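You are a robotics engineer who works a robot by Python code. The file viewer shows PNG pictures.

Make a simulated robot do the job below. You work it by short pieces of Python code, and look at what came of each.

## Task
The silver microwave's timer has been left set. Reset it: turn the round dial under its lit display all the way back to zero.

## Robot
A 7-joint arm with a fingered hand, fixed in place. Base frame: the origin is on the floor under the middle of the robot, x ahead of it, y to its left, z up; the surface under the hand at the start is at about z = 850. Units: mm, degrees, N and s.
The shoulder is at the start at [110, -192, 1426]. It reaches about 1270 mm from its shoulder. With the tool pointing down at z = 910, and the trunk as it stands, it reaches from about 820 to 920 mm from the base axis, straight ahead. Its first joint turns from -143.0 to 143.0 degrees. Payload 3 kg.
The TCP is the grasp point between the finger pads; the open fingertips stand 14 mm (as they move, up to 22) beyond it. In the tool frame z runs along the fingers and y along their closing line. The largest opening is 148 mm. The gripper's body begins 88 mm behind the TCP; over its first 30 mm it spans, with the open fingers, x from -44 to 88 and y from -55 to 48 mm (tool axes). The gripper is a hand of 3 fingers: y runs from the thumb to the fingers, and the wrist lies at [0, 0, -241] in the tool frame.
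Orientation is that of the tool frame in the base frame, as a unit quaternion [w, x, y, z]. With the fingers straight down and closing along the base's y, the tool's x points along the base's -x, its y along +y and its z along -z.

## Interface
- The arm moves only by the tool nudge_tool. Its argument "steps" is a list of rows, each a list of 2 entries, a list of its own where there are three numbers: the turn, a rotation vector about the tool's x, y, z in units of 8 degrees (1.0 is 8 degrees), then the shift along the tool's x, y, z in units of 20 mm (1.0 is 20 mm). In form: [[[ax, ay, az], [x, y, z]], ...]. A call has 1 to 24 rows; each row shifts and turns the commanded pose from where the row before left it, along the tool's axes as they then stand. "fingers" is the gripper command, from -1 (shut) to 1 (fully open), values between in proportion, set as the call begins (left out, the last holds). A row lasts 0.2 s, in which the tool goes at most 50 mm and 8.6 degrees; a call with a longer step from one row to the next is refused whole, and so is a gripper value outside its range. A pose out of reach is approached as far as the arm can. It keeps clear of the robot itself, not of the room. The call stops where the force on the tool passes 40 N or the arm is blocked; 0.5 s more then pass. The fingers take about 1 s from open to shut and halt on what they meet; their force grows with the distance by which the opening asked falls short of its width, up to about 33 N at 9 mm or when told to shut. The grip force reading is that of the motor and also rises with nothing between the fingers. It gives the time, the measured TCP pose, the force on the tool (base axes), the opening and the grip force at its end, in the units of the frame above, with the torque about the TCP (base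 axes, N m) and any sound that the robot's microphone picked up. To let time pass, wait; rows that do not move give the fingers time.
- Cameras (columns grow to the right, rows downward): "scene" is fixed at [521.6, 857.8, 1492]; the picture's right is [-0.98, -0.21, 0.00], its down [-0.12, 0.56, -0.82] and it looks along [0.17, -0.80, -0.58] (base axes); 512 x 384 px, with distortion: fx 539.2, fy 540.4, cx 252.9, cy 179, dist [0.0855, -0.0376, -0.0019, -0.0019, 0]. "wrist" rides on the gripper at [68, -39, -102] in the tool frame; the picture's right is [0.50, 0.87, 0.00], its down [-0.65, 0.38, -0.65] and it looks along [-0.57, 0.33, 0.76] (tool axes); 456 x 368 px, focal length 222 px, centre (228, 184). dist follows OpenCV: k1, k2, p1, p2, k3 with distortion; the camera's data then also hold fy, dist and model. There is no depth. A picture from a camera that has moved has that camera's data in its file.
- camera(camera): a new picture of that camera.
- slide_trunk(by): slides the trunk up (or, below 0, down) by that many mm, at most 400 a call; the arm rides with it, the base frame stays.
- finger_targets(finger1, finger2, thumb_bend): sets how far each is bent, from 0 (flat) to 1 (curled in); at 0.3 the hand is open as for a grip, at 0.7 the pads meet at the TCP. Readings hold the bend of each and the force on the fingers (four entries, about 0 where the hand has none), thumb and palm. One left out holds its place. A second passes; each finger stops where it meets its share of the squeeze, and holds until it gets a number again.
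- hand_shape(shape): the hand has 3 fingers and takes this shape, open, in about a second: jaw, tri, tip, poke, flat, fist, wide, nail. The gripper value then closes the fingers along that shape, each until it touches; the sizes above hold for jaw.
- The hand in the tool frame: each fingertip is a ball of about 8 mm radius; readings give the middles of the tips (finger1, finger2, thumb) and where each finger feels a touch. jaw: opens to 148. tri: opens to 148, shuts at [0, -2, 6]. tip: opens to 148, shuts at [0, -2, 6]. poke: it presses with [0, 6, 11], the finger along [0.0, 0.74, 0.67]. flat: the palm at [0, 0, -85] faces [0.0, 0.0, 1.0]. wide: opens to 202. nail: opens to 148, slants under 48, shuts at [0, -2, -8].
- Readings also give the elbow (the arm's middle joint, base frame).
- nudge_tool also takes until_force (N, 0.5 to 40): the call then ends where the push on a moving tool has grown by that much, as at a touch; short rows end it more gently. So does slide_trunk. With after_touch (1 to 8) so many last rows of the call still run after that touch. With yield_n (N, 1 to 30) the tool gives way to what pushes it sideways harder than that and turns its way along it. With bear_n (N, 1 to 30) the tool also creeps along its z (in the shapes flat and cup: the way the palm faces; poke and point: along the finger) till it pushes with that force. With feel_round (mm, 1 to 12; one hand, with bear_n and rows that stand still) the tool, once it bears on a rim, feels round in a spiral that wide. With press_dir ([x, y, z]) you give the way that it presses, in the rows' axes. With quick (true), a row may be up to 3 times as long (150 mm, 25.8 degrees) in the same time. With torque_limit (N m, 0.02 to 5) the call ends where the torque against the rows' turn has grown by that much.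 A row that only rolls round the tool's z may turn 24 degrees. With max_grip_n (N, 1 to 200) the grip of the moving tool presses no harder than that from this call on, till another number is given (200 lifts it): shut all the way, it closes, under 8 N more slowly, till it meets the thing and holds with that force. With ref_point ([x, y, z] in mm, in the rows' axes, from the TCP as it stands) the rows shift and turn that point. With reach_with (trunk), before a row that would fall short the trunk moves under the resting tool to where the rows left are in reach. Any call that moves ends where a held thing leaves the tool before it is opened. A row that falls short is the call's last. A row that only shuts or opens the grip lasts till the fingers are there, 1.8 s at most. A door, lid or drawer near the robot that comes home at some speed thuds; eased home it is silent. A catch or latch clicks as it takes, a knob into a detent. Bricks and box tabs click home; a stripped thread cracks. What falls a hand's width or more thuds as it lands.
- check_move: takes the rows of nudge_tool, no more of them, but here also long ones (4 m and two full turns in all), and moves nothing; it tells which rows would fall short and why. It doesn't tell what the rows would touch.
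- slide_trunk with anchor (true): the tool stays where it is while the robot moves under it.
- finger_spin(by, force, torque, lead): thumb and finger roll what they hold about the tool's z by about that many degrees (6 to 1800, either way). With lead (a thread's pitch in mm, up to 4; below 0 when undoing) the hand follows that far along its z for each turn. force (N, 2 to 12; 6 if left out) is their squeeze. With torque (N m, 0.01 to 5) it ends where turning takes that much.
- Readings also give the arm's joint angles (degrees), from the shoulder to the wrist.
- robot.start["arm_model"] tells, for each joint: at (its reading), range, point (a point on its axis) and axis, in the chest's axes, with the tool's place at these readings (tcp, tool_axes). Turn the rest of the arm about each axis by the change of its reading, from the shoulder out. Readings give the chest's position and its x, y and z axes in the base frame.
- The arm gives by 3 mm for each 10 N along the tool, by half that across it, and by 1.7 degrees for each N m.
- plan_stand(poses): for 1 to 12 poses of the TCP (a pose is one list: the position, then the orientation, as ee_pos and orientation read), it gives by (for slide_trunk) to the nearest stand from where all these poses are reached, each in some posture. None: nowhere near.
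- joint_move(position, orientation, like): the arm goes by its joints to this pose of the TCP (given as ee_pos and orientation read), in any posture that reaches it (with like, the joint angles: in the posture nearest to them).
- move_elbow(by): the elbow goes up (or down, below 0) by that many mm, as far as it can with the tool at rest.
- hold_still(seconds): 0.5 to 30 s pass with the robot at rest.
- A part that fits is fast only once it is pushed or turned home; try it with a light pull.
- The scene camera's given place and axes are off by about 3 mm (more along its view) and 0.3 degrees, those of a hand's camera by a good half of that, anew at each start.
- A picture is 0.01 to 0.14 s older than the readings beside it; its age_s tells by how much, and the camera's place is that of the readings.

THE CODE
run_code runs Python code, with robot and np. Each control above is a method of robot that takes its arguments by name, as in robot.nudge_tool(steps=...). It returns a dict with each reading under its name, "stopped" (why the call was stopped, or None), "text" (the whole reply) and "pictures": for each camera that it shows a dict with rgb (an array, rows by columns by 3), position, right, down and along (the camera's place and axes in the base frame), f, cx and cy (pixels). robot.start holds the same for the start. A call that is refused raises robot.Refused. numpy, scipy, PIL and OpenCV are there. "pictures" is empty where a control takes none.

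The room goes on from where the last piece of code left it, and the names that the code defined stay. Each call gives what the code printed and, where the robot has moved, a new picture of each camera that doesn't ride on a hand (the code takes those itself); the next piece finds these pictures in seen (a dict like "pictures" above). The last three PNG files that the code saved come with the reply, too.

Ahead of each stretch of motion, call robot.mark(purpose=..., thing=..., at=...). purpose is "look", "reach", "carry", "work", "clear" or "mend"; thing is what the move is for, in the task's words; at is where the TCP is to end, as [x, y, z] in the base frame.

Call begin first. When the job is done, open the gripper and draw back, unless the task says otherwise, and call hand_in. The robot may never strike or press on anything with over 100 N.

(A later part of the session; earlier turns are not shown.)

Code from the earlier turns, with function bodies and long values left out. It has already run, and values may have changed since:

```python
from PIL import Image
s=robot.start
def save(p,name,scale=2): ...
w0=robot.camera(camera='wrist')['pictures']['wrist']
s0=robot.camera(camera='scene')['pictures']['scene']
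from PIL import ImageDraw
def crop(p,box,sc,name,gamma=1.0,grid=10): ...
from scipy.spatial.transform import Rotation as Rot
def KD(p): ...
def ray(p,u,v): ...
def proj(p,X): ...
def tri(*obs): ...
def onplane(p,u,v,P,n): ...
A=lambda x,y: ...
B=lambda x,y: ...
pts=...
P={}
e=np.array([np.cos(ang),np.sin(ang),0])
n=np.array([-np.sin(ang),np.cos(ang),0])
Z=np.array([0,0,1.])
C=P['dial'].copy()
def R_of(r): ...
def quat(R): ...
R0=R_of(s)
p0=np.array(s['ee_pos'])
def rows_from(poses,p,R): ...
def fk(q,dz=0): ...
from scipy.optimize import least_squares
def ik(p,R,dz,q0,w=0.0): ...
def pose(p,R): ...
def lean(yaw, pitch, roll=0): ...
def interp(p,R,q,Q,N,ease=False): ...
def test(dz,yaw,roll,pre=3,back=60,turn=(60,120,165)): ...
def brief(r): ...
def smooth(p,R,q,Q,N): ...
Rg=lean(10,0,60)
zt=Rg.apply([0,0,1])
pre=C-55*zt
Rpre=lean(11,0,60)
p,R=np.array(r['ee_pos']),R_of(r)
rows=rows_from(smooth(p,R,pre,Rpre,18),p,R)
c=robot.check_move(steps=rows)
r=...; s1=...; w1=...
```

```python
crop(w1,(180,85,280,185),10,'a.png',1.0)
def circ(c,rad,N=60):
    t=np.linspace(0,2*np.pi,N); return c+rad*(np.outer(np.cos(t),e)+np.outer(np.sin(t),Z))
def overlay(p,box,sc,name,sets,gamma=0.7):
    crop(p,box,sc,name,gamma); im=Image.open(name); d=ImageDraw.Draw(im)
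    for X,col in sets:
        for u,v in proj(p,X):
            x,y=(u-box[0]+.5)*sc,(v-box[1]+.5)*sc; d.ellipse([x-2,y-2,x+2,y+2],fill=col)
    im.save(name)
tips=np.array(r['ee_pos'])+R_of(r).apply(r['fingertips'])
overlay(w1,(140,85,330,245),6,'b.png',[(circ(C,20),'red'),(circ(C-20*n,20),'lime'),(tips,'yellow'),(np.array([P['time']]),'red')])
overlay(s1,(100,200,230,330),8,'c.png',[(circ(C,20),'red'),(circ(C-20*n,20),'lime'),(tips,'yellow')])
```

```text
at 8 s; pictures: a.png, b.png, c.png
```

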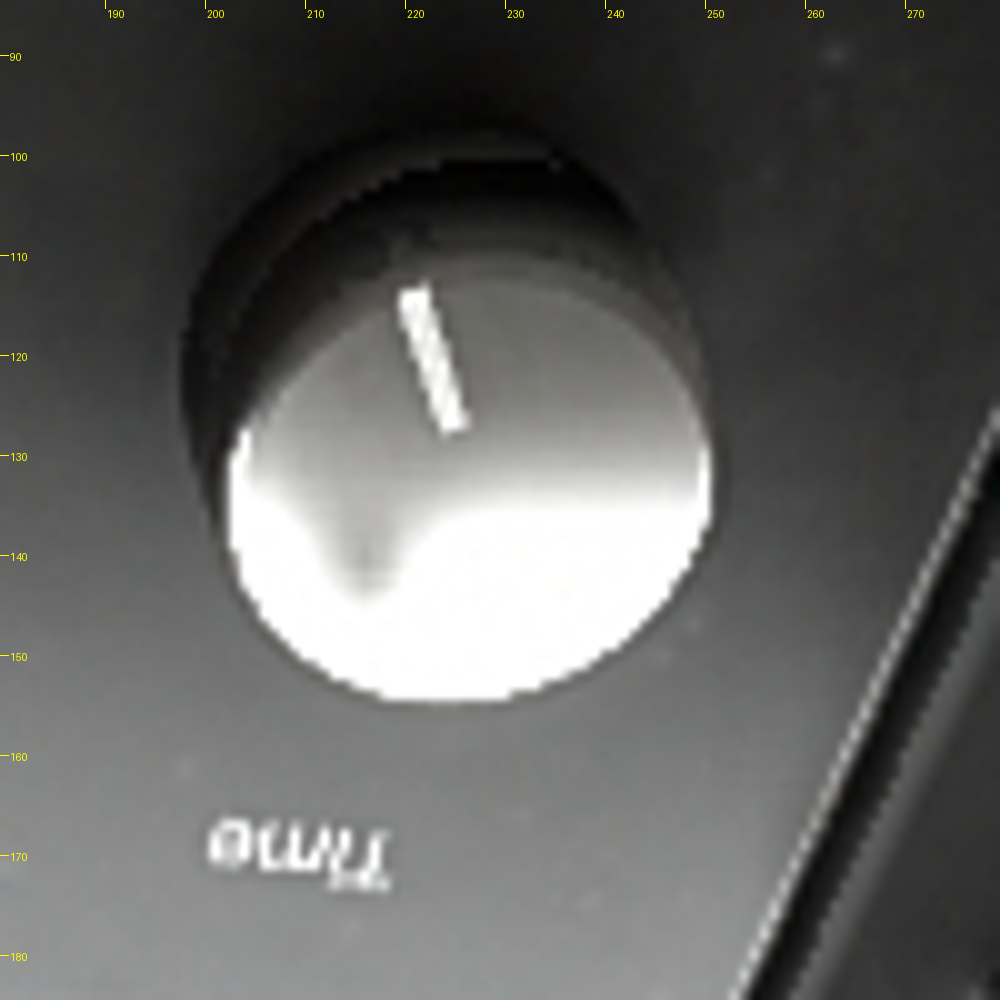

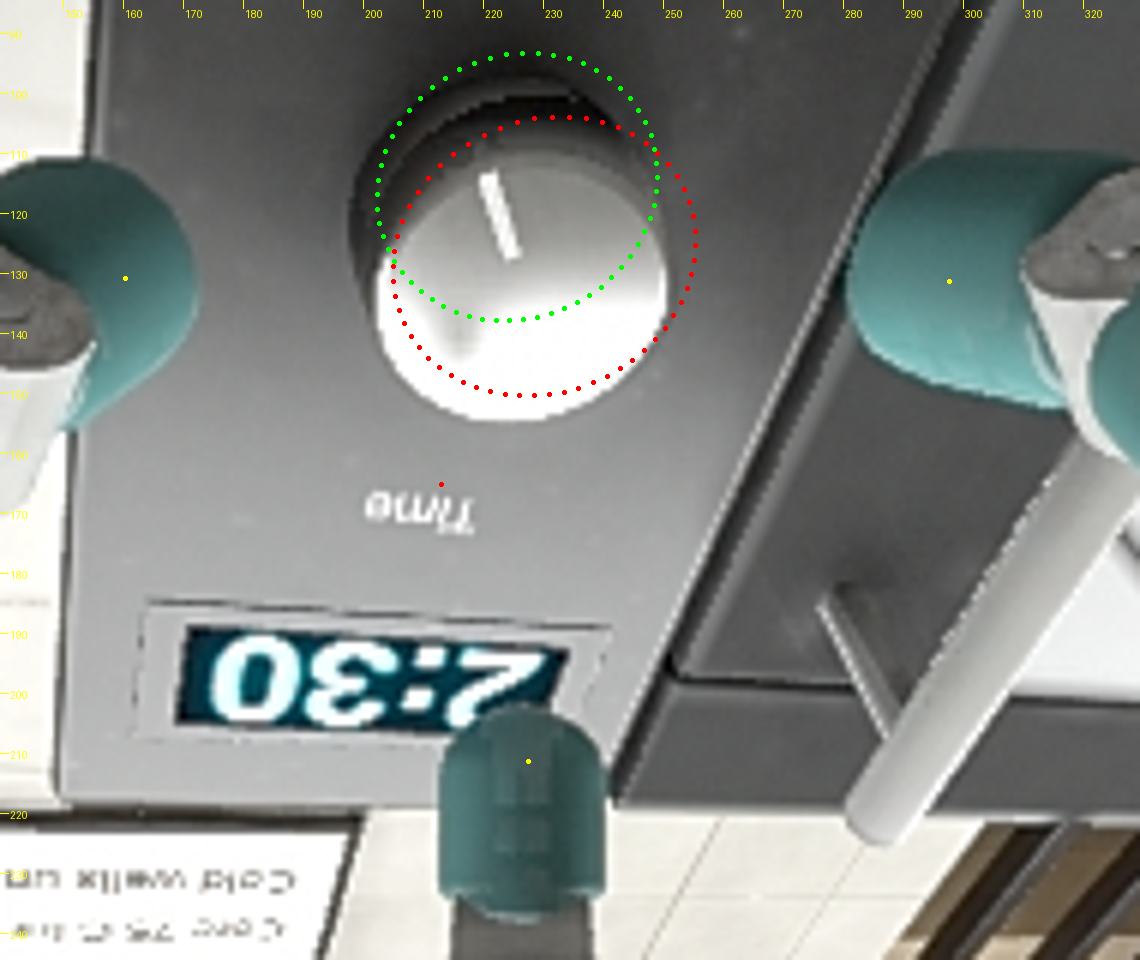

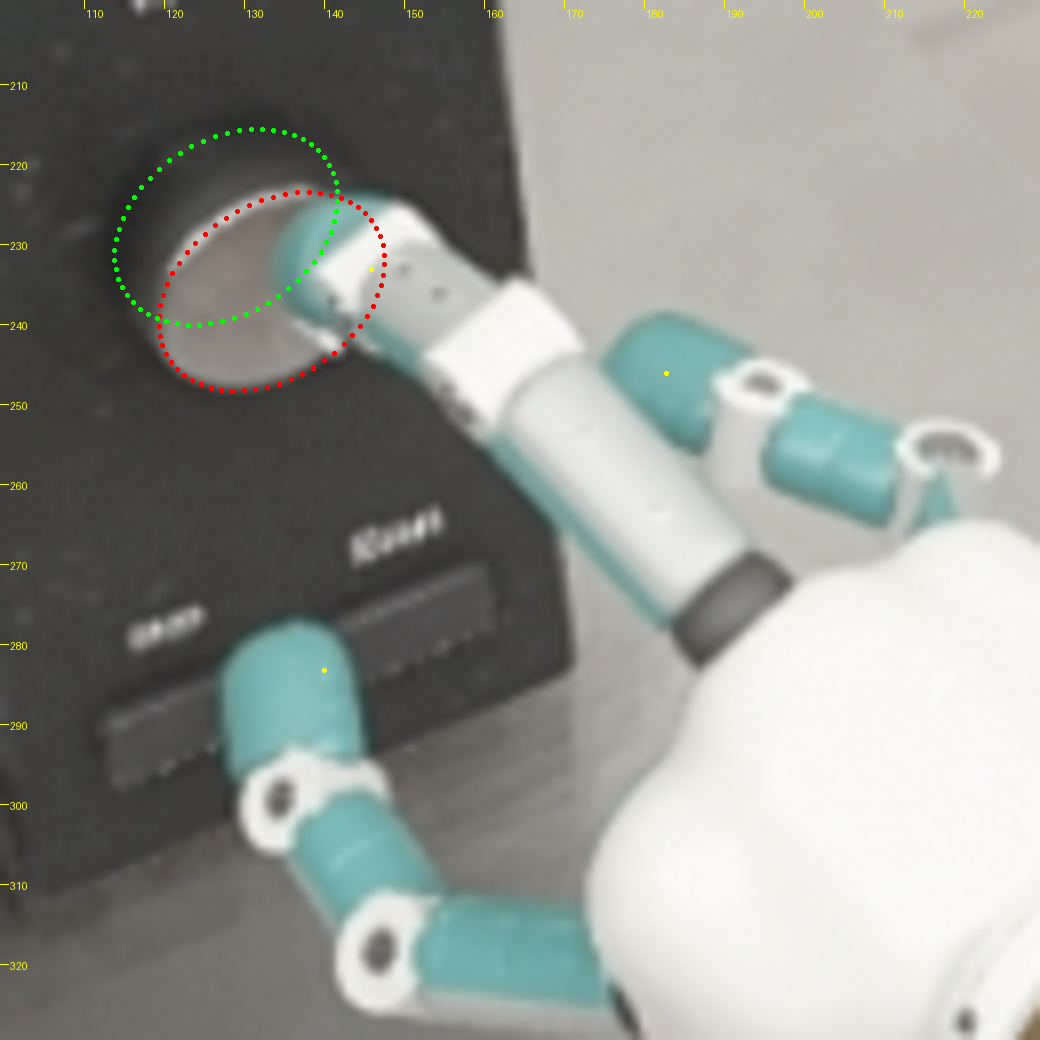

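```python
A1=lambda x,y:(180+x/10-.5,85+y/10-.5)
B1=lambda x,y:(140+x/6-.5,85+y/6-.5)
C0=lambda x,y:(x/4-.5,100+y/4-.5)
obs=[]
for k,(a,b) in pts.items():
    if k=='dial': continue
    sg=1.2 if k in('cornerBR','panelBL','hbot') else 0.6
    obs+= [(k,'w0',a[1:],sg),(k,'s',b[1:],sg)]
obs+=[('markout','w1',A1(412,288),.6),('markin','w1',A1(455,430),.6),('time','w1',A1(299,851),.6),('stop','w1',(579/2-.5,10/2-.5),1.0),
('htop','w1',B1(880,830),1.5),('hbot','w1',(834/2-.5,49/2-.5),1.5),
('d1','w1',B1(188,625),.6),('d2','w1',B1(570,650),.6),('d3','w1',B1(174,724),.6),('d1','s',C0(581,289),.6),('d2','s',C0(372,353),.6),('d3','s',C0(573,223),.6),
('TR','w1',B1(58,800),1.0),('TR','s',C0(616,137),1.0),('TL','w1',B1(610,803),1.0),('TL','s',C0(274,235),1.0)]
names=sorted({o[0] for o in obs}); cams={'w0':w0,'w1':w1,'s':s0}
X0={k:tri(*[(cams[o[1]],*o[2]) for o in obs if o[0]==k])[0] for k in names}
def adj(p,d):
    M=np.array([p['right'],p['down'],p['along']]).T; q=dict(p); q['position']=np.array(p['position'])+M@d[:3]
    M2=M@Rot.from_rotvec(np.radians(d[3:])).as_matrix(); q['right'],q['down'],q['along']=M2.T; return q
rim={'w1':[A1(*a) for a in [(227,500),(250,595),(330,675),(440,704),(560,683),(660,610),(712,480),(690,370),(600,280),(480,252),(330,312),(250,415)]],
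 's':[B(*a)[1:] for a in [(755,290),(555,350),(620,410),(690,231),(600,265),(705,380),(575,393)]],
 'w0':[A(*a)[1:] for a in [(385,540),(260,470),(345,598),(300,421),(285,560),(360,460)]]}
tipsS=[(np.array(s['ee_pos'])+R0.apply(s['fingertips']))[i] for i in (0,1)]+[tips[0],tips[2]]
tipsUV=[(319.5,218.5),(164.3,197.5),(136.3,284),(181.5,245.5)]
def unpack(x): return x[:6],x[6:12],x[12:15],x[15],x[16:22],dict(zip(names,x[22:].reshape(-1,3)))
def res(x):
    ds,dw,Cc,rad,dp,X=unpack(x); cs={'s':adj(s0,ds),'w0':adj(w0,dw+dp),'w1':adj(w1,dw)}
    out=[ds/[2,2,4,.25,.25,.25],dw/[1.2,1.2,2,.15,.15,.15],dp/[.7,.7,.7,.15,.15,.15]]
    for k,c,uv,sg in obs: out.append((proj(cs[c],X[k])[0]-uv)/sg)
    for c,l in rim.items():
        for uv in l:
            out.append([(np.linalg.norm(onplane(cs[c],*uv,Cc,n)-Cc)-rad)/(0.5 if c=='w1' else 1.0)])
    for T,uv in zip(tipsS,tipsUV): out.append((proj(cs['s'],T)[0]-uv)/1.5)
    return np.concatenate(out)
x0=np.r_[np.zeros(12),C,20,np.zeros(6),np.concatenate([X0[k] for k in names])]
sol=least_squares(res,x0,loss='soft_l1'); ds,dw,C2,rad,dp,X=unpack(sol.x)
print(ds,dw,dp,C2,rad,np.sqrt(np.mean(sol.fun**2)),'shift n,right,up',(C2-C)@n,-(C2-C)@e,(C2-C)[2])
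print(np.sqrt(np.diag(np.linalg.inv(sol.jac.T@sol.jac)))[12:16])
for k,v in X.items(): print(k,np.array([(v-C2)@n,-(v-C2)@e,v[2]-C2[2]]))
overlay(adj(w1,dw),(140,85,330,245),6,'b.png',[(circ(C2,rad),'red'),(circ(C2-20*n,rad),'lime'),(tips,'yellow')])
```

```text
[ 0.75  0.26  5.99 -0.    0.16 -0.05] [ 0.43  0.06 -0.43 -0.   -0.03 -0.  ] [-0.14 -0.04  0.   -0.01 -0.08 -0.01] [ 793.5   351.69 1007.39] 19.51037020075088 0.5479284523437122 shift n,right,up 3.6783683182876468 2.4365278694697006 2.870140661280857
[0.9  1.15 1.05 0.23]
TL [-22.88 -54.89 128.71]
TR [-21.51  54.14 129.37]
cornerBR [ -23.24   54.18 -140.8 ]
d1 [-19.    34.92  79.49]
d2 [-19.7  -34.14  80.61]
d3 [-19.32  35.18 104.63]
hbot [ 17.01 -84.69 -95.09]
htop [ 17.53 -83.89  83.99]
markin [ 2.26  3.77 -6.5 ]
markout [  2.46   9.77 -16.86]
panelBL [ -22.07  -55.54 -137.38]
start [-19.84  21.96 -84.75]
stop [-20.37 -22.   -85.  ]
time [-20.43   0.31  51.84]
at 8 s; pictures: b.png
```

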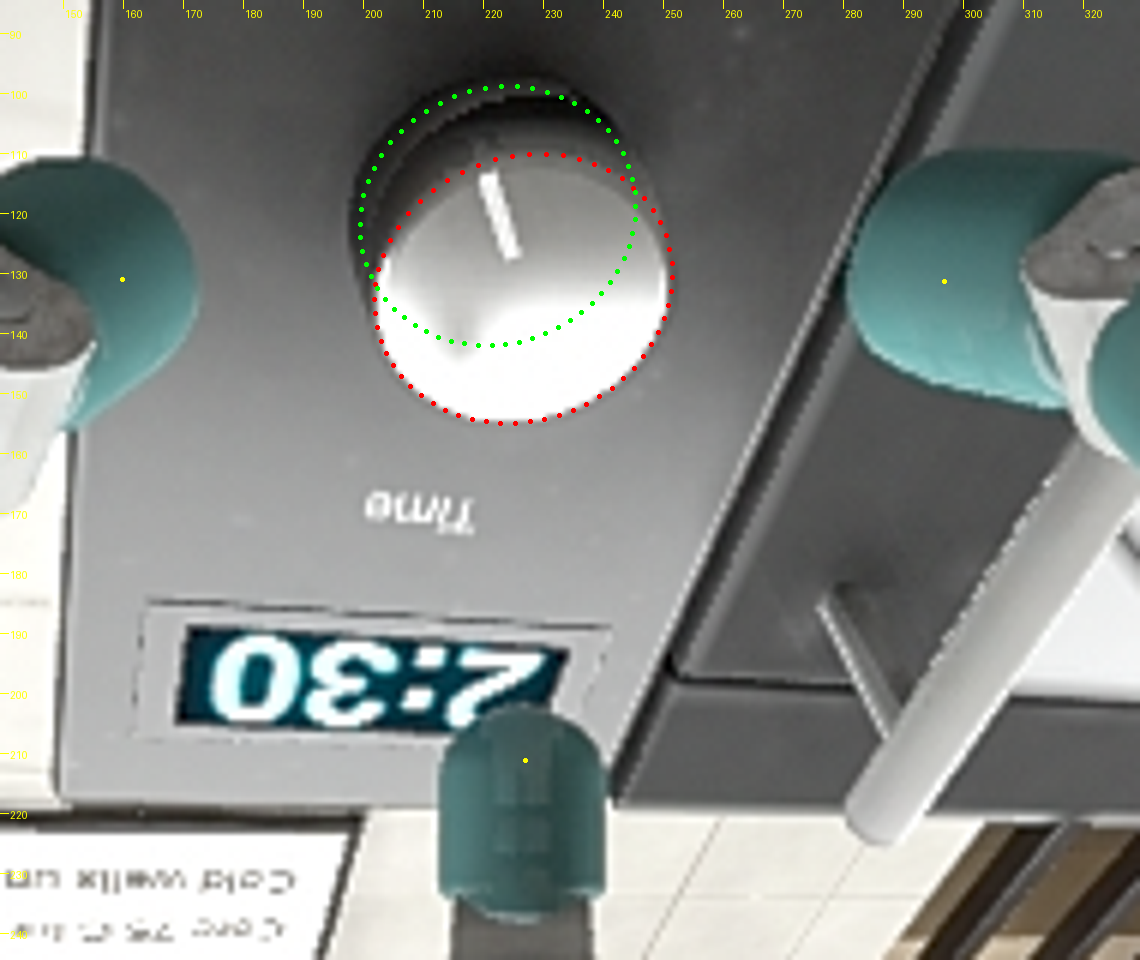

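```python
Rg=lean(10,0,60); zt=Rg.apply([0,0,1]); G=C2-7*n-6*zt; print(G)
p,R=np.array(r['ee_pos']),R_of(r); print('now lean',np.degrees(np.arccos(-R.apply([0,0,1])@n)))
# line up in the first part of the way, then run straight in
off=(G-p); ax=(off@zt)*zt; lat=off-ax; rv=(R.inv()*Rg).as_rotvec()
poses=[(p+ax*u+lat*min(1,u/0.6),R*Rot.from_rotvec(rv*min(1,u/0.6))) for u in [.12,.3,.5,.7,.85,.95,1]]
rows=rows_from(poses,p,R)
c=robot.check_move(steps=rows+[[[0,0,-10],[0,0,0]]]*2); print(c['text'])
if 'every row is in reach' in c['text']:
    robot.mark(purpose='reach',thing='microwave timer dial',at=[float(v) for v in G])
    r=robot.nudge_tool(steps=rows,fingers=-0.22,until_force=5); print(r['text'])
    def rel(r):
        p,R=np.array(r['ee_pos']),R_of(r); T=p+R.apply(r['fingertips'])-C2
        print('lean',round(np.degrees(np.arccos(-R.apply([0,0,1])@n)),1),'tips depth,right,up,radius'); 
        for t in list(T)+[p+R.apply([0,0,6])-C2]: print(np.array([-t@n,-t@e,t[2],np.hypot(t@e,t[2])]))
    rel(r)
    w2=robot.camera(camera='wrist')['pictures']['wrist']; save(w2,'w1.png')
    s2=robot.camera(camera='scene')['pictures']['scene']; crop(s2,(60,140,230,330),5,'c.png',0.7)
```

```text
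[ 793.54  350.18 1007.39]
now lean 10.917083095151746
every row is in reach
fingertips at the last pose, as now bent (base frame): [[777.0, 316.0, 1026.0], [802.0, 352.0, 965.0], [819.0, 377.0, 1033.0]]
t: 10.7
ee_pos: [793.9, 352.9, 1007.8]
orientation: [0.697, 0.298, 0.642, -0.116]
contact_force: [-3.2, 1.4, 0.6]
moment: [0.03, 0.01, -0.14]
opening: 57.8
grasp_force: 0.1
shape: jaw
bend: [0.54, 0.54, 0.54]
finger forces: [0.0, 0.0, 0.1, 0.0, 2.9, 0.1]
fingertips: [[32.1, 17.5, 5.8], [-31.8, 18.0, 6.2], [0.8, -36.5, 5.3]]
touch: [-, -, [-5.4, -39.0, 13.6]]
joint angles: [-42.2, 33.4, -14.5, -4.1, -83.1, -34.8, 23.3]
elbow: [399.6, 307.3, 1044.9]
joints allow a turn about the tool's z of: [160.0, -200.0]
trunk travel left (down, up): [-303.0, 587.0]
chest position: [1.3, 0.6, 1100.3]
chest axes: [[1.0, 0.0001, -0.0012], [-0.0001, 1.0, -0.0009], [0.0012, 0.0009, 1.0]]
lean 10.5 tips depth,right,up,radius
[  0.48 -27.19 -25.88  37.53]
[  3.98 -11.01  35.85  37.5 ]
[ 10.97  32.29 -10.09  33.83]
[ 5.33 -2.23  0.4   2.27]
{'position': array([696. , 393.7, 933.9]), 'right': array([ 0.55,  0.8 , -0.25]), 'down': array([-0.43,  0.53,  0.73]), 'along': array([ 0.72, -0.29,  0.63]), 'f': 222.1, 'cx': 228.0, 'cy': 184.0, 'age_s': 0.05}
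at 11 s; pictures: scene, w1.png, c.png
```

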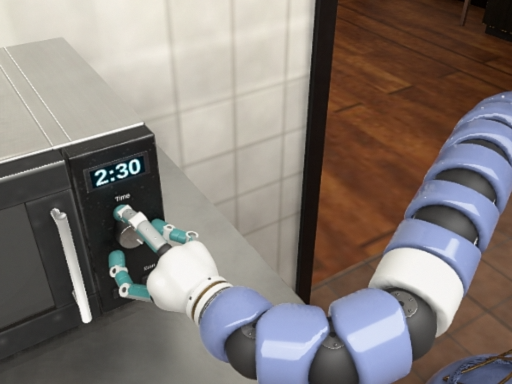

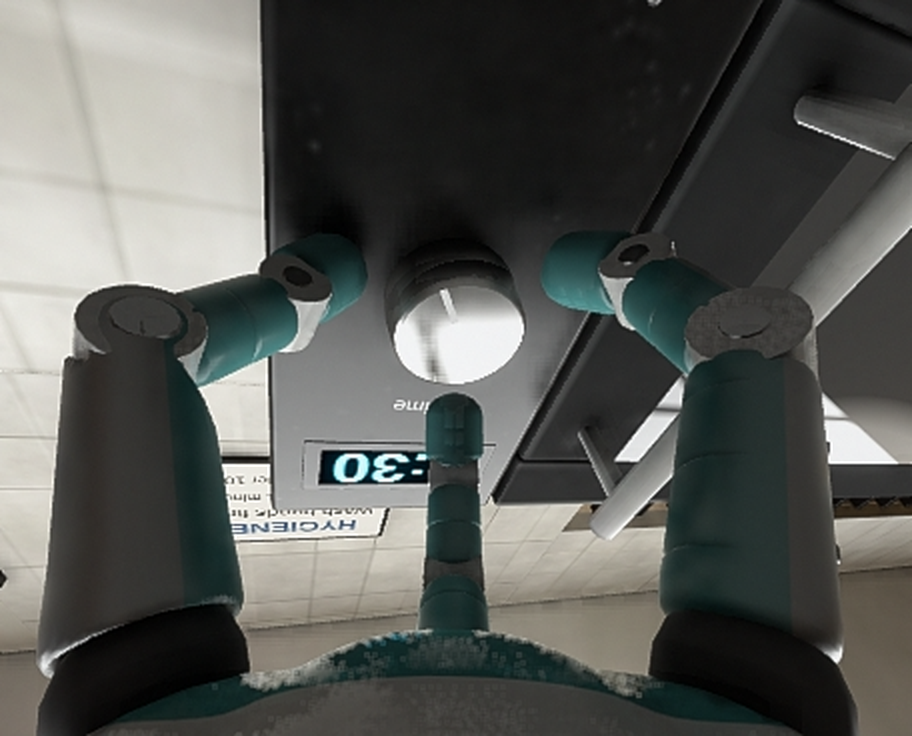

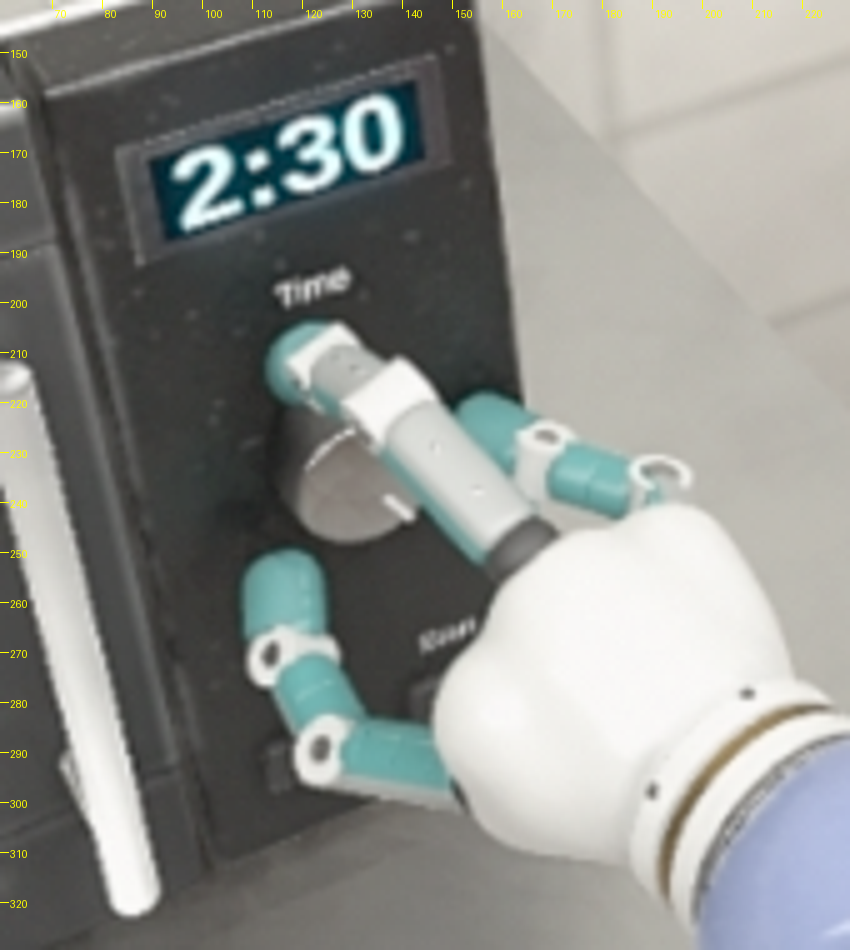

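```python
p,R=np.array(r['ee_pos']),R_of(r)
tips=p+R.apply(r['fingertips'])
overlay(adj(w2,dw),(140,95,330,245),6,'b.png',[(circ(C2,rad),'red'),(circ(C2-20*n,rad),'lime'),(tips,'yellow')])
print('touch depth',-(p+R.apply([-5.4,-39,13.6])-C2)@n)
for yaw in [8,8.5,9,9.5,10]:
    Rg=lean(yaw,0,60); zt=Rg.apply([0,0,1]); G=C2-6*n-6*zt
    c=robot.check_move(steps=rows_from([(G,Rg)],p,R)+[[[0,0,-10],[0,0,0]]]*2); print(yaw,c['text'][:150])
```

```text
touch depth 19.876600774453532
8 every row is in reach
fingertips at the last pose, as now bent (base frame): [[778.0, 319.0, 1023.0], [801.0, 349.0, 971.0], [816.0, 369.0, 1028.0]]
8.5 every row is in reach
fingertips at the last pose, as now bent (base frame): [[778.0, 319.0, 1023.0], [801.0, 349.0, 971.0], [816.0, 370.0, 1028.0]]
9 every row is in reach
fingertips at the last pose, as now bent (base frame): [[779.0, 319.0, 1023.0], [800.0, 349.0, 971.0], [815.0, 370.0, 1028.0]]
9.5 every row is in reach
fingertips at the last pose, as now bent (base frame): [[779.0, 319.0, 1023.0], [800.0, 349.0, 971.0], [815.0, 370.0, 1028.0]]
10 every row is in reach
fingertips at the last pose, as now bent (base frame): [[779.0, 319.0, 1023.0], [800.0, 349.0, 971.0], [815.0, 370.0, 1028.0]]
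at 11 s; pictures: scene, b.png
```

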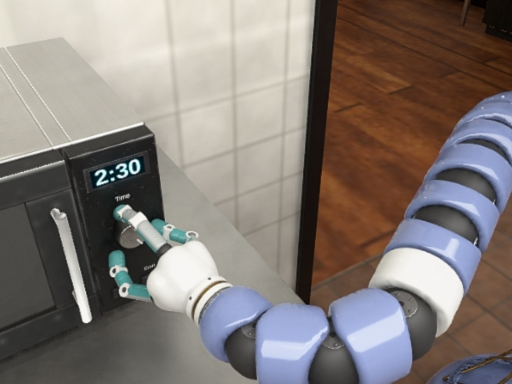

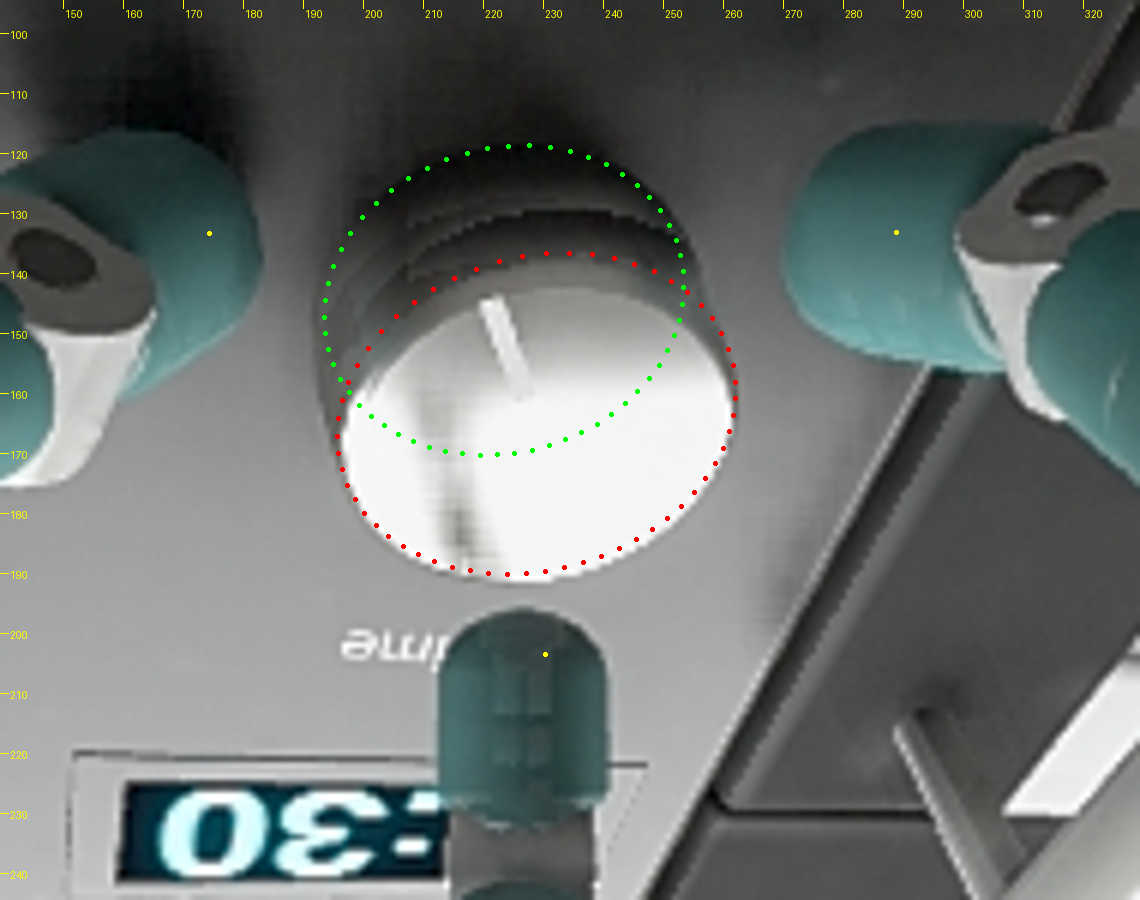

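```python
Rg=lean(9.3,0,60)
G=p-2.0*e+0.3*Z
robot.mark(purpose='reach',thing='microwave timer dial',at=[float(v) for v in G])
rows=rows_from(interp(p,R,G,Rg,2),p,R)+[[[0,0,0],[0,0,0]]]*3
r=robot.nudge_tool(steps=rows,fingers=-1,max_grip_n=10); print(r['text']); rel(r)
w3=robot.camera(camera='wrist')['pictures']['wrist']; save(w3,'w1.png')
s3=robot.camera(camera='scene')['pictures']['scene']; crop(s3,(60,140,230,330),5,'c.png',0.7)
```

```text
t: 12.2
ee_pos: [795.3, 349.5, 1009.2]
orientation: [0.698, 0.301, 0.637, -0.128]
contact_force: [0.9, 0.2, -0.2]
mean force: [-0.03, 0.1, 0.15]
moment: [0.01, -0.01, 0.02]
opening: 35.7
grasp_force: 7.4
shape: jaw
bend: [0.59, 0.61, 0.6]
finger forces: [7.4, 7.0, 0.1, 0.0, 6.2, 0.1]
fingertips: [[23.9, 13.6, 6.5], [-20.8, 11.9, 6.0], [-0.3, -23.8, 4.3]]
touch: [[20.5, 11.1, 6.0], [-16.2, 8.9, 5.6], [0.9, -19.0, 7.1]]
joint angles: [-45.4, 33.0, -12.2, -3.8, -84.9, -34.9, 21.9]
elbow: [399.5, 310.6, 1042.0]
joints allow a turn about the tool's z of: [160.0, -200.0]
trunk travel left (down, up): [-303.0, 587.0]
chest position: [1.6, 0.4, 1100.3]
chest axes: [[1.0, 0.0, -0.0016], [0.0, 1.0, -0.0008], [0.0016, 0.0008, 1.0]]
lean 9.1 tips depth,right,up,radius
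[  6.32 -19.81 -17.74  26.6 ]
[ 7.6  -6.72 25.02 25.9 ]
[10.76 22.38 -3.99 22.73]
[ 8.74 -0.67  1.86  1.97]
{'position': array([698.5, 392.5, 932.3]), 'right': array([ 0.56,  0.78, -0.26]), 'down': array([-0.42,  0.54,  0.73]), 'along': array([ 0.71, -0.3 ,  0.64]), 'f': 222.1, 'cx': 228.0, 'cy': 184.0, 'age_s': 0.02}
at 12 s; pictures: scene, w1.png, c.png
```

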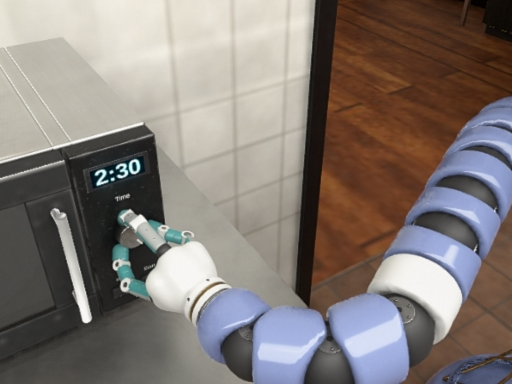

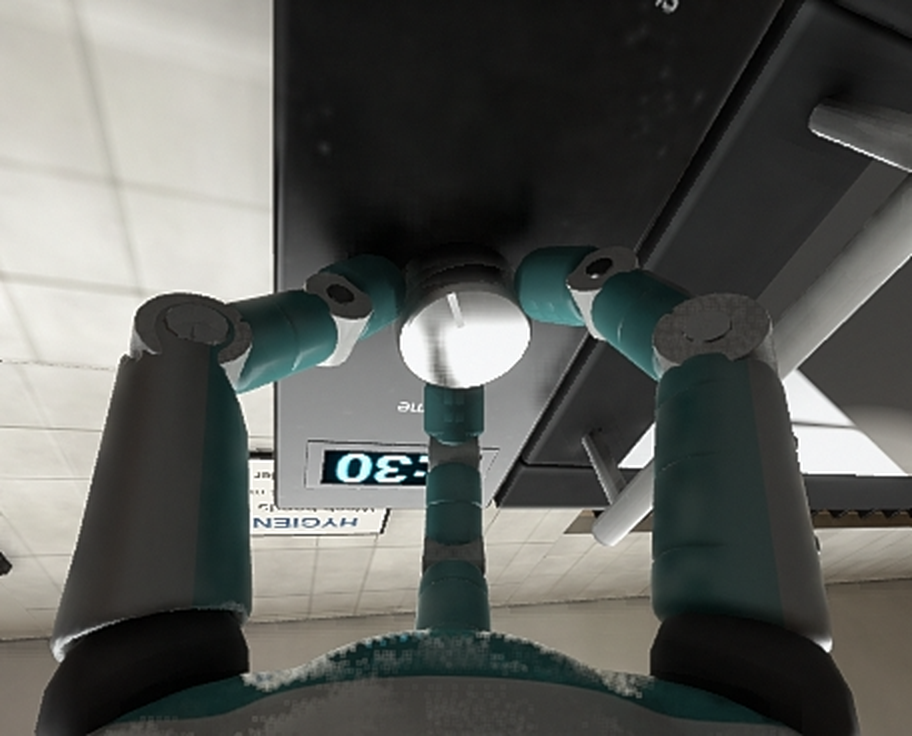

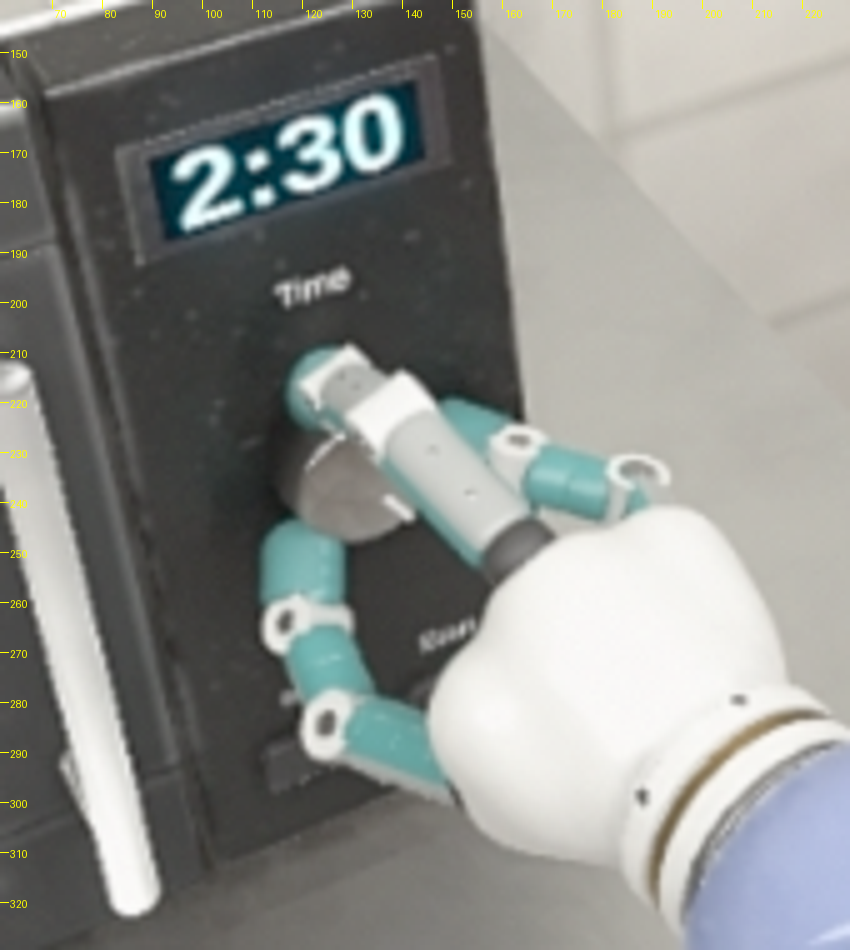

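```python
p,R=np.array(r['ee_pos']),R_of(r); Rgrip=R
robot.mark(purpose='work',thing='microwave timer dial',at=[float(v) for v in p+1.2*n])
degs=[4,7]+[10]*10+[7,4]
rows=[[[0,0,-d/8],[0,0,-0.02 if i<3 else 0]] for i,d in enumerate(degs)]
r=robot.nudge_tool(steps=rows,torque_limit=0.2); print(r['text']); rel(r)
def look():
    global wl,sl
    wl=robot.camera(camera='wrist')['pictures']['wrist']; Image.fromarray(wl['rgb']).resize((912,736),Image.LANCZOS).save('w1.png')
    sl=robot.camera(camera='scene')['pictures']['scene']; crop(sl,(60,140,230,330),5,'c.png',0.7)
    print('rolled',(Rgrip.inv()*R_of(r)).as_rotvec(degrees=True),'moment about the dial axis',np.array(r['moment'])@n)
look()
```

```text
t: 15.5
ee_pos: [793.0, 351.2, 1007.2]
orientation: [-0.225, 0.413, -0.574, 0.671]
contact_force: [3.0, 4.2, -0.7]
moment: [0.05, 0.08, -0.05]
opening: 37.2
grasp_force: 9.8
shape: jaw
bend: [0.62, 0.6, 0.6]
finger forces: [5.9, 10.8, 0.0, 0.0, 7.9, 0.1]
fingertips: [[21.9, 10.6, 4.6], [-24.2, 11.9, 6.1], [0.7, -25.5, 4.7]]
touch: [[17.0, 7.7, 5.9], [-20.2, 8.8, 5.7], [-0.5, -18.5, 5.2]]
joint angles: [-57.6, 34.7, -3.6, -6.7, -86.1, -33.2, -94.1]
elbow: [387.3, 326.6, 1068.5]
joints allow a turn about the tool's z of: [280.0, -70.0]
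trunk travel left (down, up): [-303.0, 587.0]
chest position: [1.8, 0.9, 1100.3]
chest axes: [[1.0, 0.0, -0.0018], [0.0, 1.0, -0.0012], [0.0018, 0.0012, 1.0]]
heard: click, click, click, click
lean 9.1 tips depth,right,up,radius
[ 8.33 23.72 -3.83 24.03]
[  2.94 -19.62 -18.71  27.11]
[ 3.53 -6.83 24.38 25.32]
[ 5.92 -0.25 -0.18  0.31]
rolled [  -0.29    0.35 -122.1 ] moment about the dial axis 0.02089219997026152
at 16 s; pictures: scene, w1.png, c.png
```

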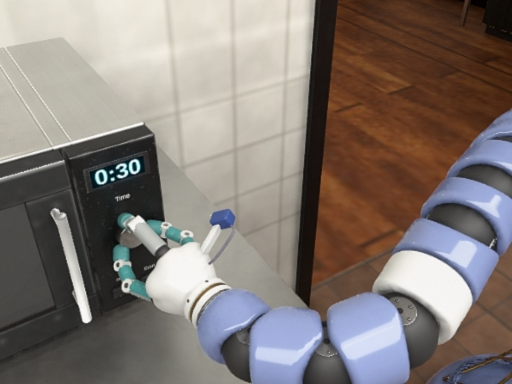

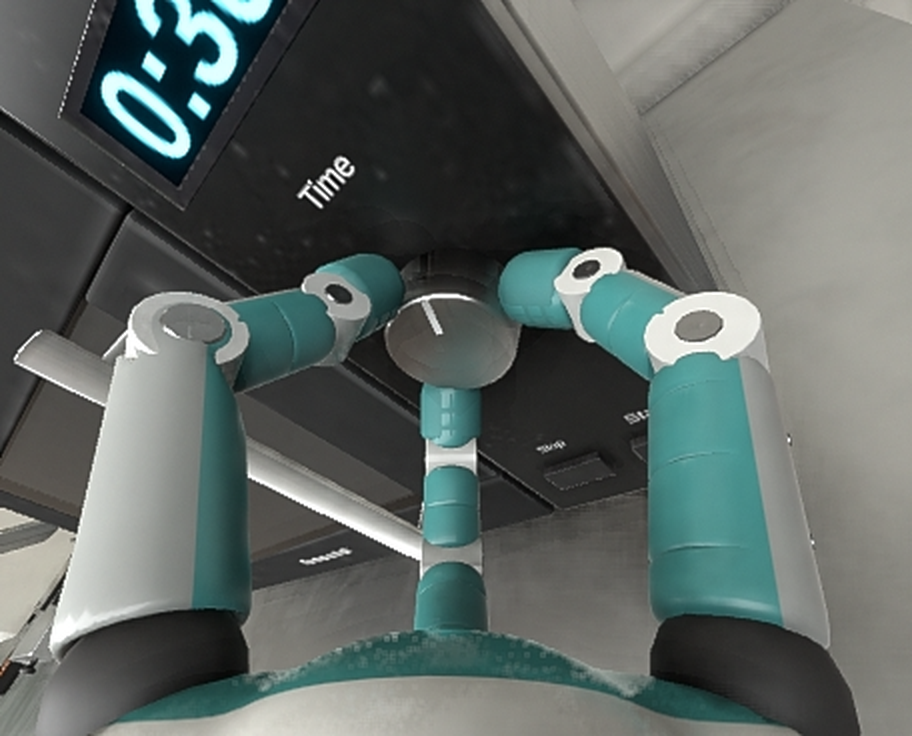

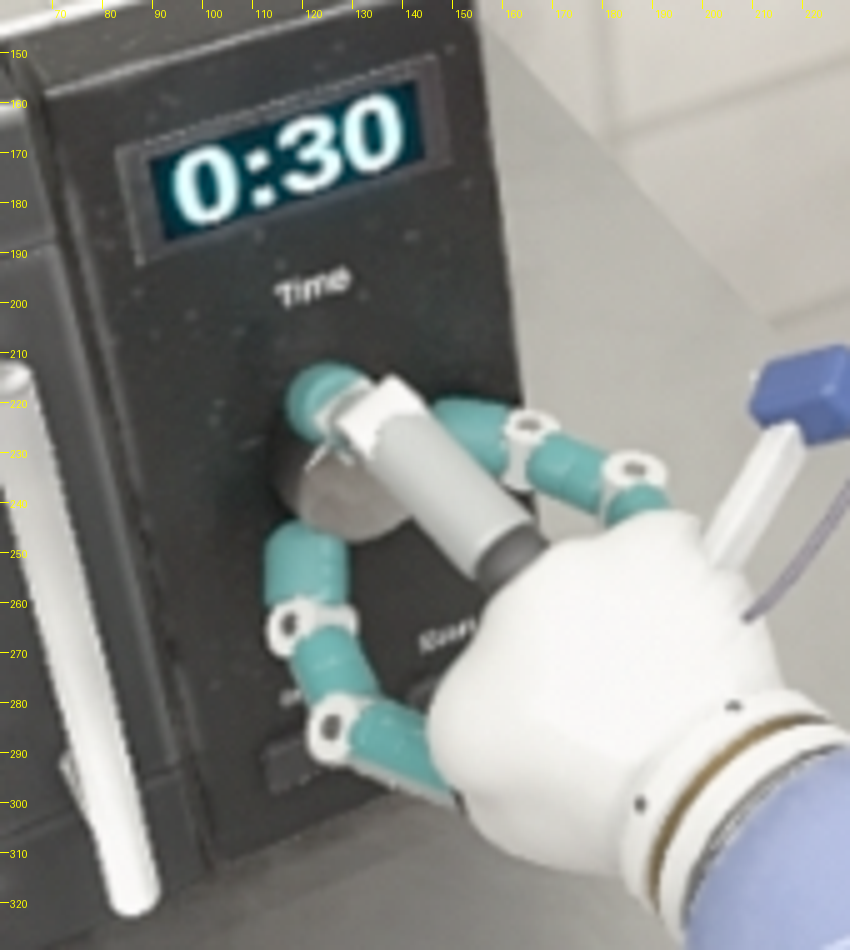

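```python
def markang(w,a,b):
    q=adj(w,dw); A_=onplane(q,*a,C2+2*n,n);B_=onplane(q,*b,C2+2*n,n); d=A_-B_; c=A_-C2
    return np.degrees(np.arctan2(-d@e,d[2])),np.degrees(np.arctan2(-c@e,c[2]))
print('mark angle',markang(wl,(426/2-.5,297/2-.5),(439/2-.5,333/2-.5)))
p=np.array(r['ee_pos'])
robot.mark(purpose='work',thing='microwave timer dial',at=[float(v) for v in p-1.2*n])
degs=[4,6,6,5,4,3,2,2,2]
rows=[[[0,0,-d/8],[0,0,0.02 if i<3 else 0]] for i,d in enumerate(degs)]
r=robot.nudge_tool(steps=rows,torque_limit=0.12); print(r['text']); rel(r); look()
```

```text
mark angle (np.float64(29.311836567189058), np.float64(23.729748062162766))
t: 17.9
ee_pos: [793.3, 351.4, 1007.7]
orientation: [-0.036, 0.551, -0.443, 0.706]
contact_force: [1.3, 2.5, 0.0]
moment: [0.12, -0.02, -0.06]
opening: 36.5
grasp_force: 9.7
shape: jaw
bend: [0.61, 0.6, 0.6]
finger forces: [5.2, 11.2, 0.0, 0.1, 9.4, 0.0]
fingertips: [[21.5, 13.2, 5.6], [-25.0, 10.1, 4.9], [-0.4, -25.0, 5.6]]
touch: [[15.6, 9.1, 6.6], [-20.0, 7.7, 6.1], [-0.4, -20.2, 4.6]]
joint angles: [-57.6, 34.5, -3.6, -6.4, -86.3, -33.3, -125.7]
elbow: [387.5, 326.2, 1067.7]
joints allow a turn about the tool's z of: [310.0, -40.0]
trunk travel left (down, up): [-303.0, 587.0]
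chest position: [1.6, 0.8, 1100.3]
chest axes: [[1.0, 0.0, -0.0015], [0.0, 1.0, -0.0011], [0.0015, 0.0011, 1.0]]
heard: click
stopped in row 9: the torque grew by the amount asked; the commanded pose is now the measured one
lean 8.9 tips depth,right,up,radius
[ 9.34 23.34  7.58 24.54]
[  3.49  -9.4  -25.07  26.78]
[  2.66 -19.22  16.65  25.43]
[ 5.99 -0.59  0.31  0.66]
rolled [  -0.38    0.51 -153.18] moment about the dial axis -0.09924117258365442
at 18 s; pictures: scene, w1.png, c.png
```

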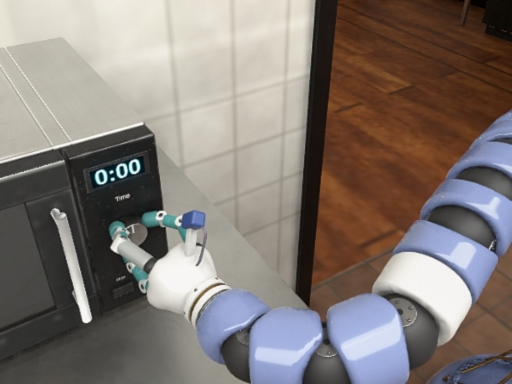

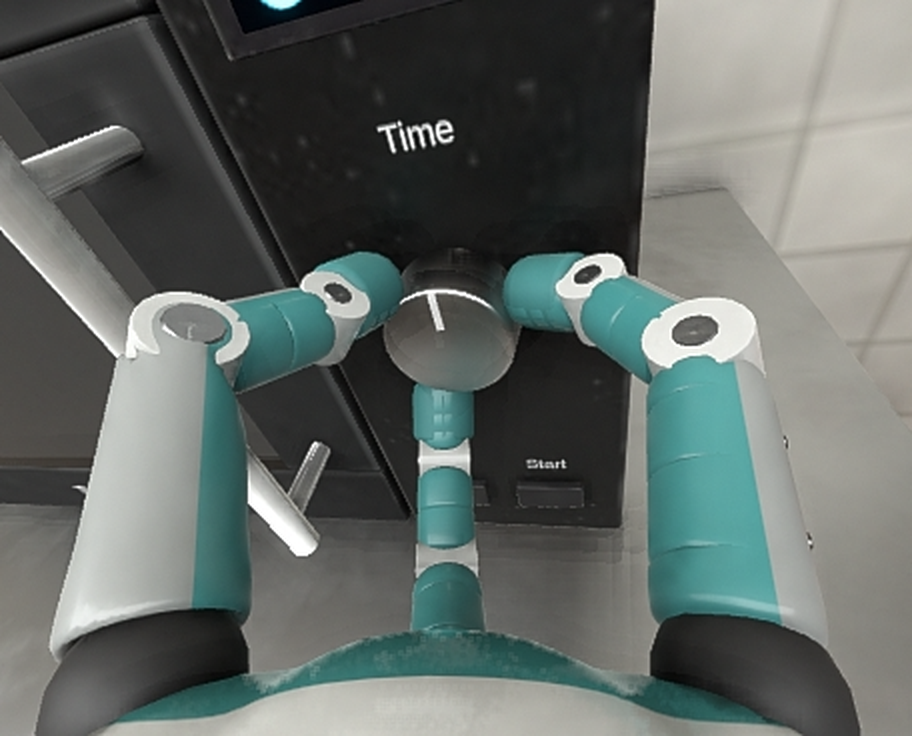

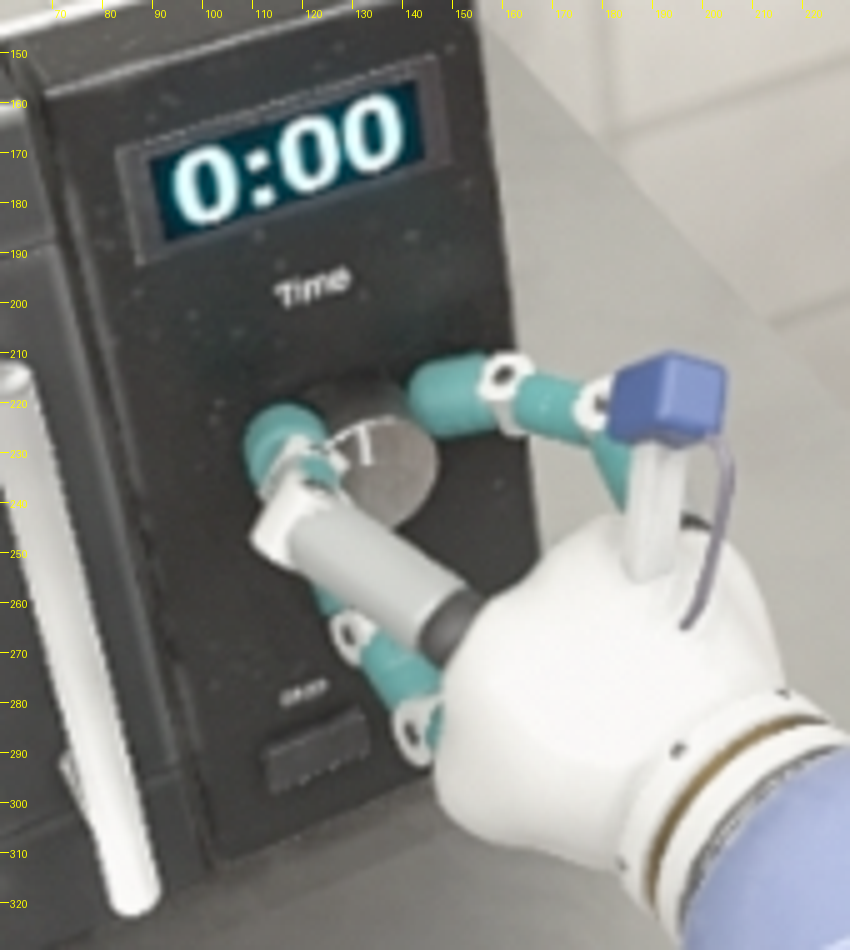

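```python
p,R=np.array(r['ee_pos']),R_of(r); zt=R.apply([0,0,1])
def back(d): return (p-d*zt,Rot.from_rotvec(Z*np.radians(max(0,d-10)*0.06))*R)
ps1=[back(d) for d in (6,18,36,56)]; ps2=[back(d) for d in (72,92,110,122,128)]
rows1=[[[0,0,0],[0,0,0]]]*2+rows_from(ps1,p,R); rows2=rows_from(ps2,*ps1[-1])
c=robot.check_move(steps=rows1+rows2); print(c['text'])
if 'every row is in reach' in c['text']:
    robot.mark(purpose='clear',thing='microwave timer dial',at=[float(v) for v in ps2[-1][0]])
    r=robot.nudge_tool(steps=rows1,fingers=-0.25); brief(r); print([l for l in r['text'].split('\n') if 'heard' in l or 'touch' in l])
    if not r['stopped']:
        r=robot.nudge_tool(steps=rows2,fingers=1); print(r['text'])
    look()
```

```text
every row is in reach
fingertips at the last pose, as now bent (base frame): [[682.0, 402.0, 1015.0], [698.0, 431.0, 982.0], [703.0, 439.0, 1024.0]]
{'stopped': None, 't': 20.4, 'ee_pos': [748.4, 384.5, 1008.7], 'orientation': [-0.054, 0.563, -0.427, 0.706], 'contact_force': [0.7, 0.3, 0.7], 'moment': [-0.01, 0.05, 0.0], 'opening': 56.2, 'grasp_force': 0.0, 'bend': [0.55, 0.55, 0.55], 'finger forces': [0.0, 0.0, 0.0, 0.0, 0.1, 0.0], 'fingertips': [[29.5, 18.2, 6.0], [-31.5, 16.9, 5.9], [0.5, -35.9, 5.8]], 'joint angles': [-58.8, 36.0, -5.8, -8.6, -83.1, -33.7, -121.3], 'elbow': [353.4, 338.8, 1083.2], 'chest position': [1.3, 0.6, 1100.3]}
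[]
t: 21.8
ee_pos: [690.1, 424.6, 1006.3]
orientation: [-0.075, 0.576, -0.408, 0.704]
contact_force: [-0.4, 0.3, -0.8]
moment: [0.01, 0.03, 0.0]
opening: 146.7
grasp_force: 0.0
shape: jaw
bend: [0.3, 0.3, 0.3]
finger forces: [0.0, 0.1, 0.0, 0.0, 0.1, 0.1]
fingertips: [[71.2, 40.9, 5.9], [-70.8, 41.1, 6.1], [0.6, -81.9, 6.0]]
joint angles: [-60.7, 36.7, -8.4, -9.7, -79.7, -34.3, -118.9]
elbow: [303.2, 356.7, 1091.1]
joints allow a turn about the tool's z of: [320.0, -50.0]
trunk travel left (down, up): [-311.0, 579.0]
chest position: [1.1, 0.7, 1100.3]
chest axes: [[1.0, 0.0, -0.0011], [0.0, 1.0, -0.001], [0.0011, 0.001, 1.0]]
rolled [  -4.48   -7.67 -153.26] moment about the dial axis 0.014043318933542628
at 22 s; pictures: scene, w1.png, c.png
```

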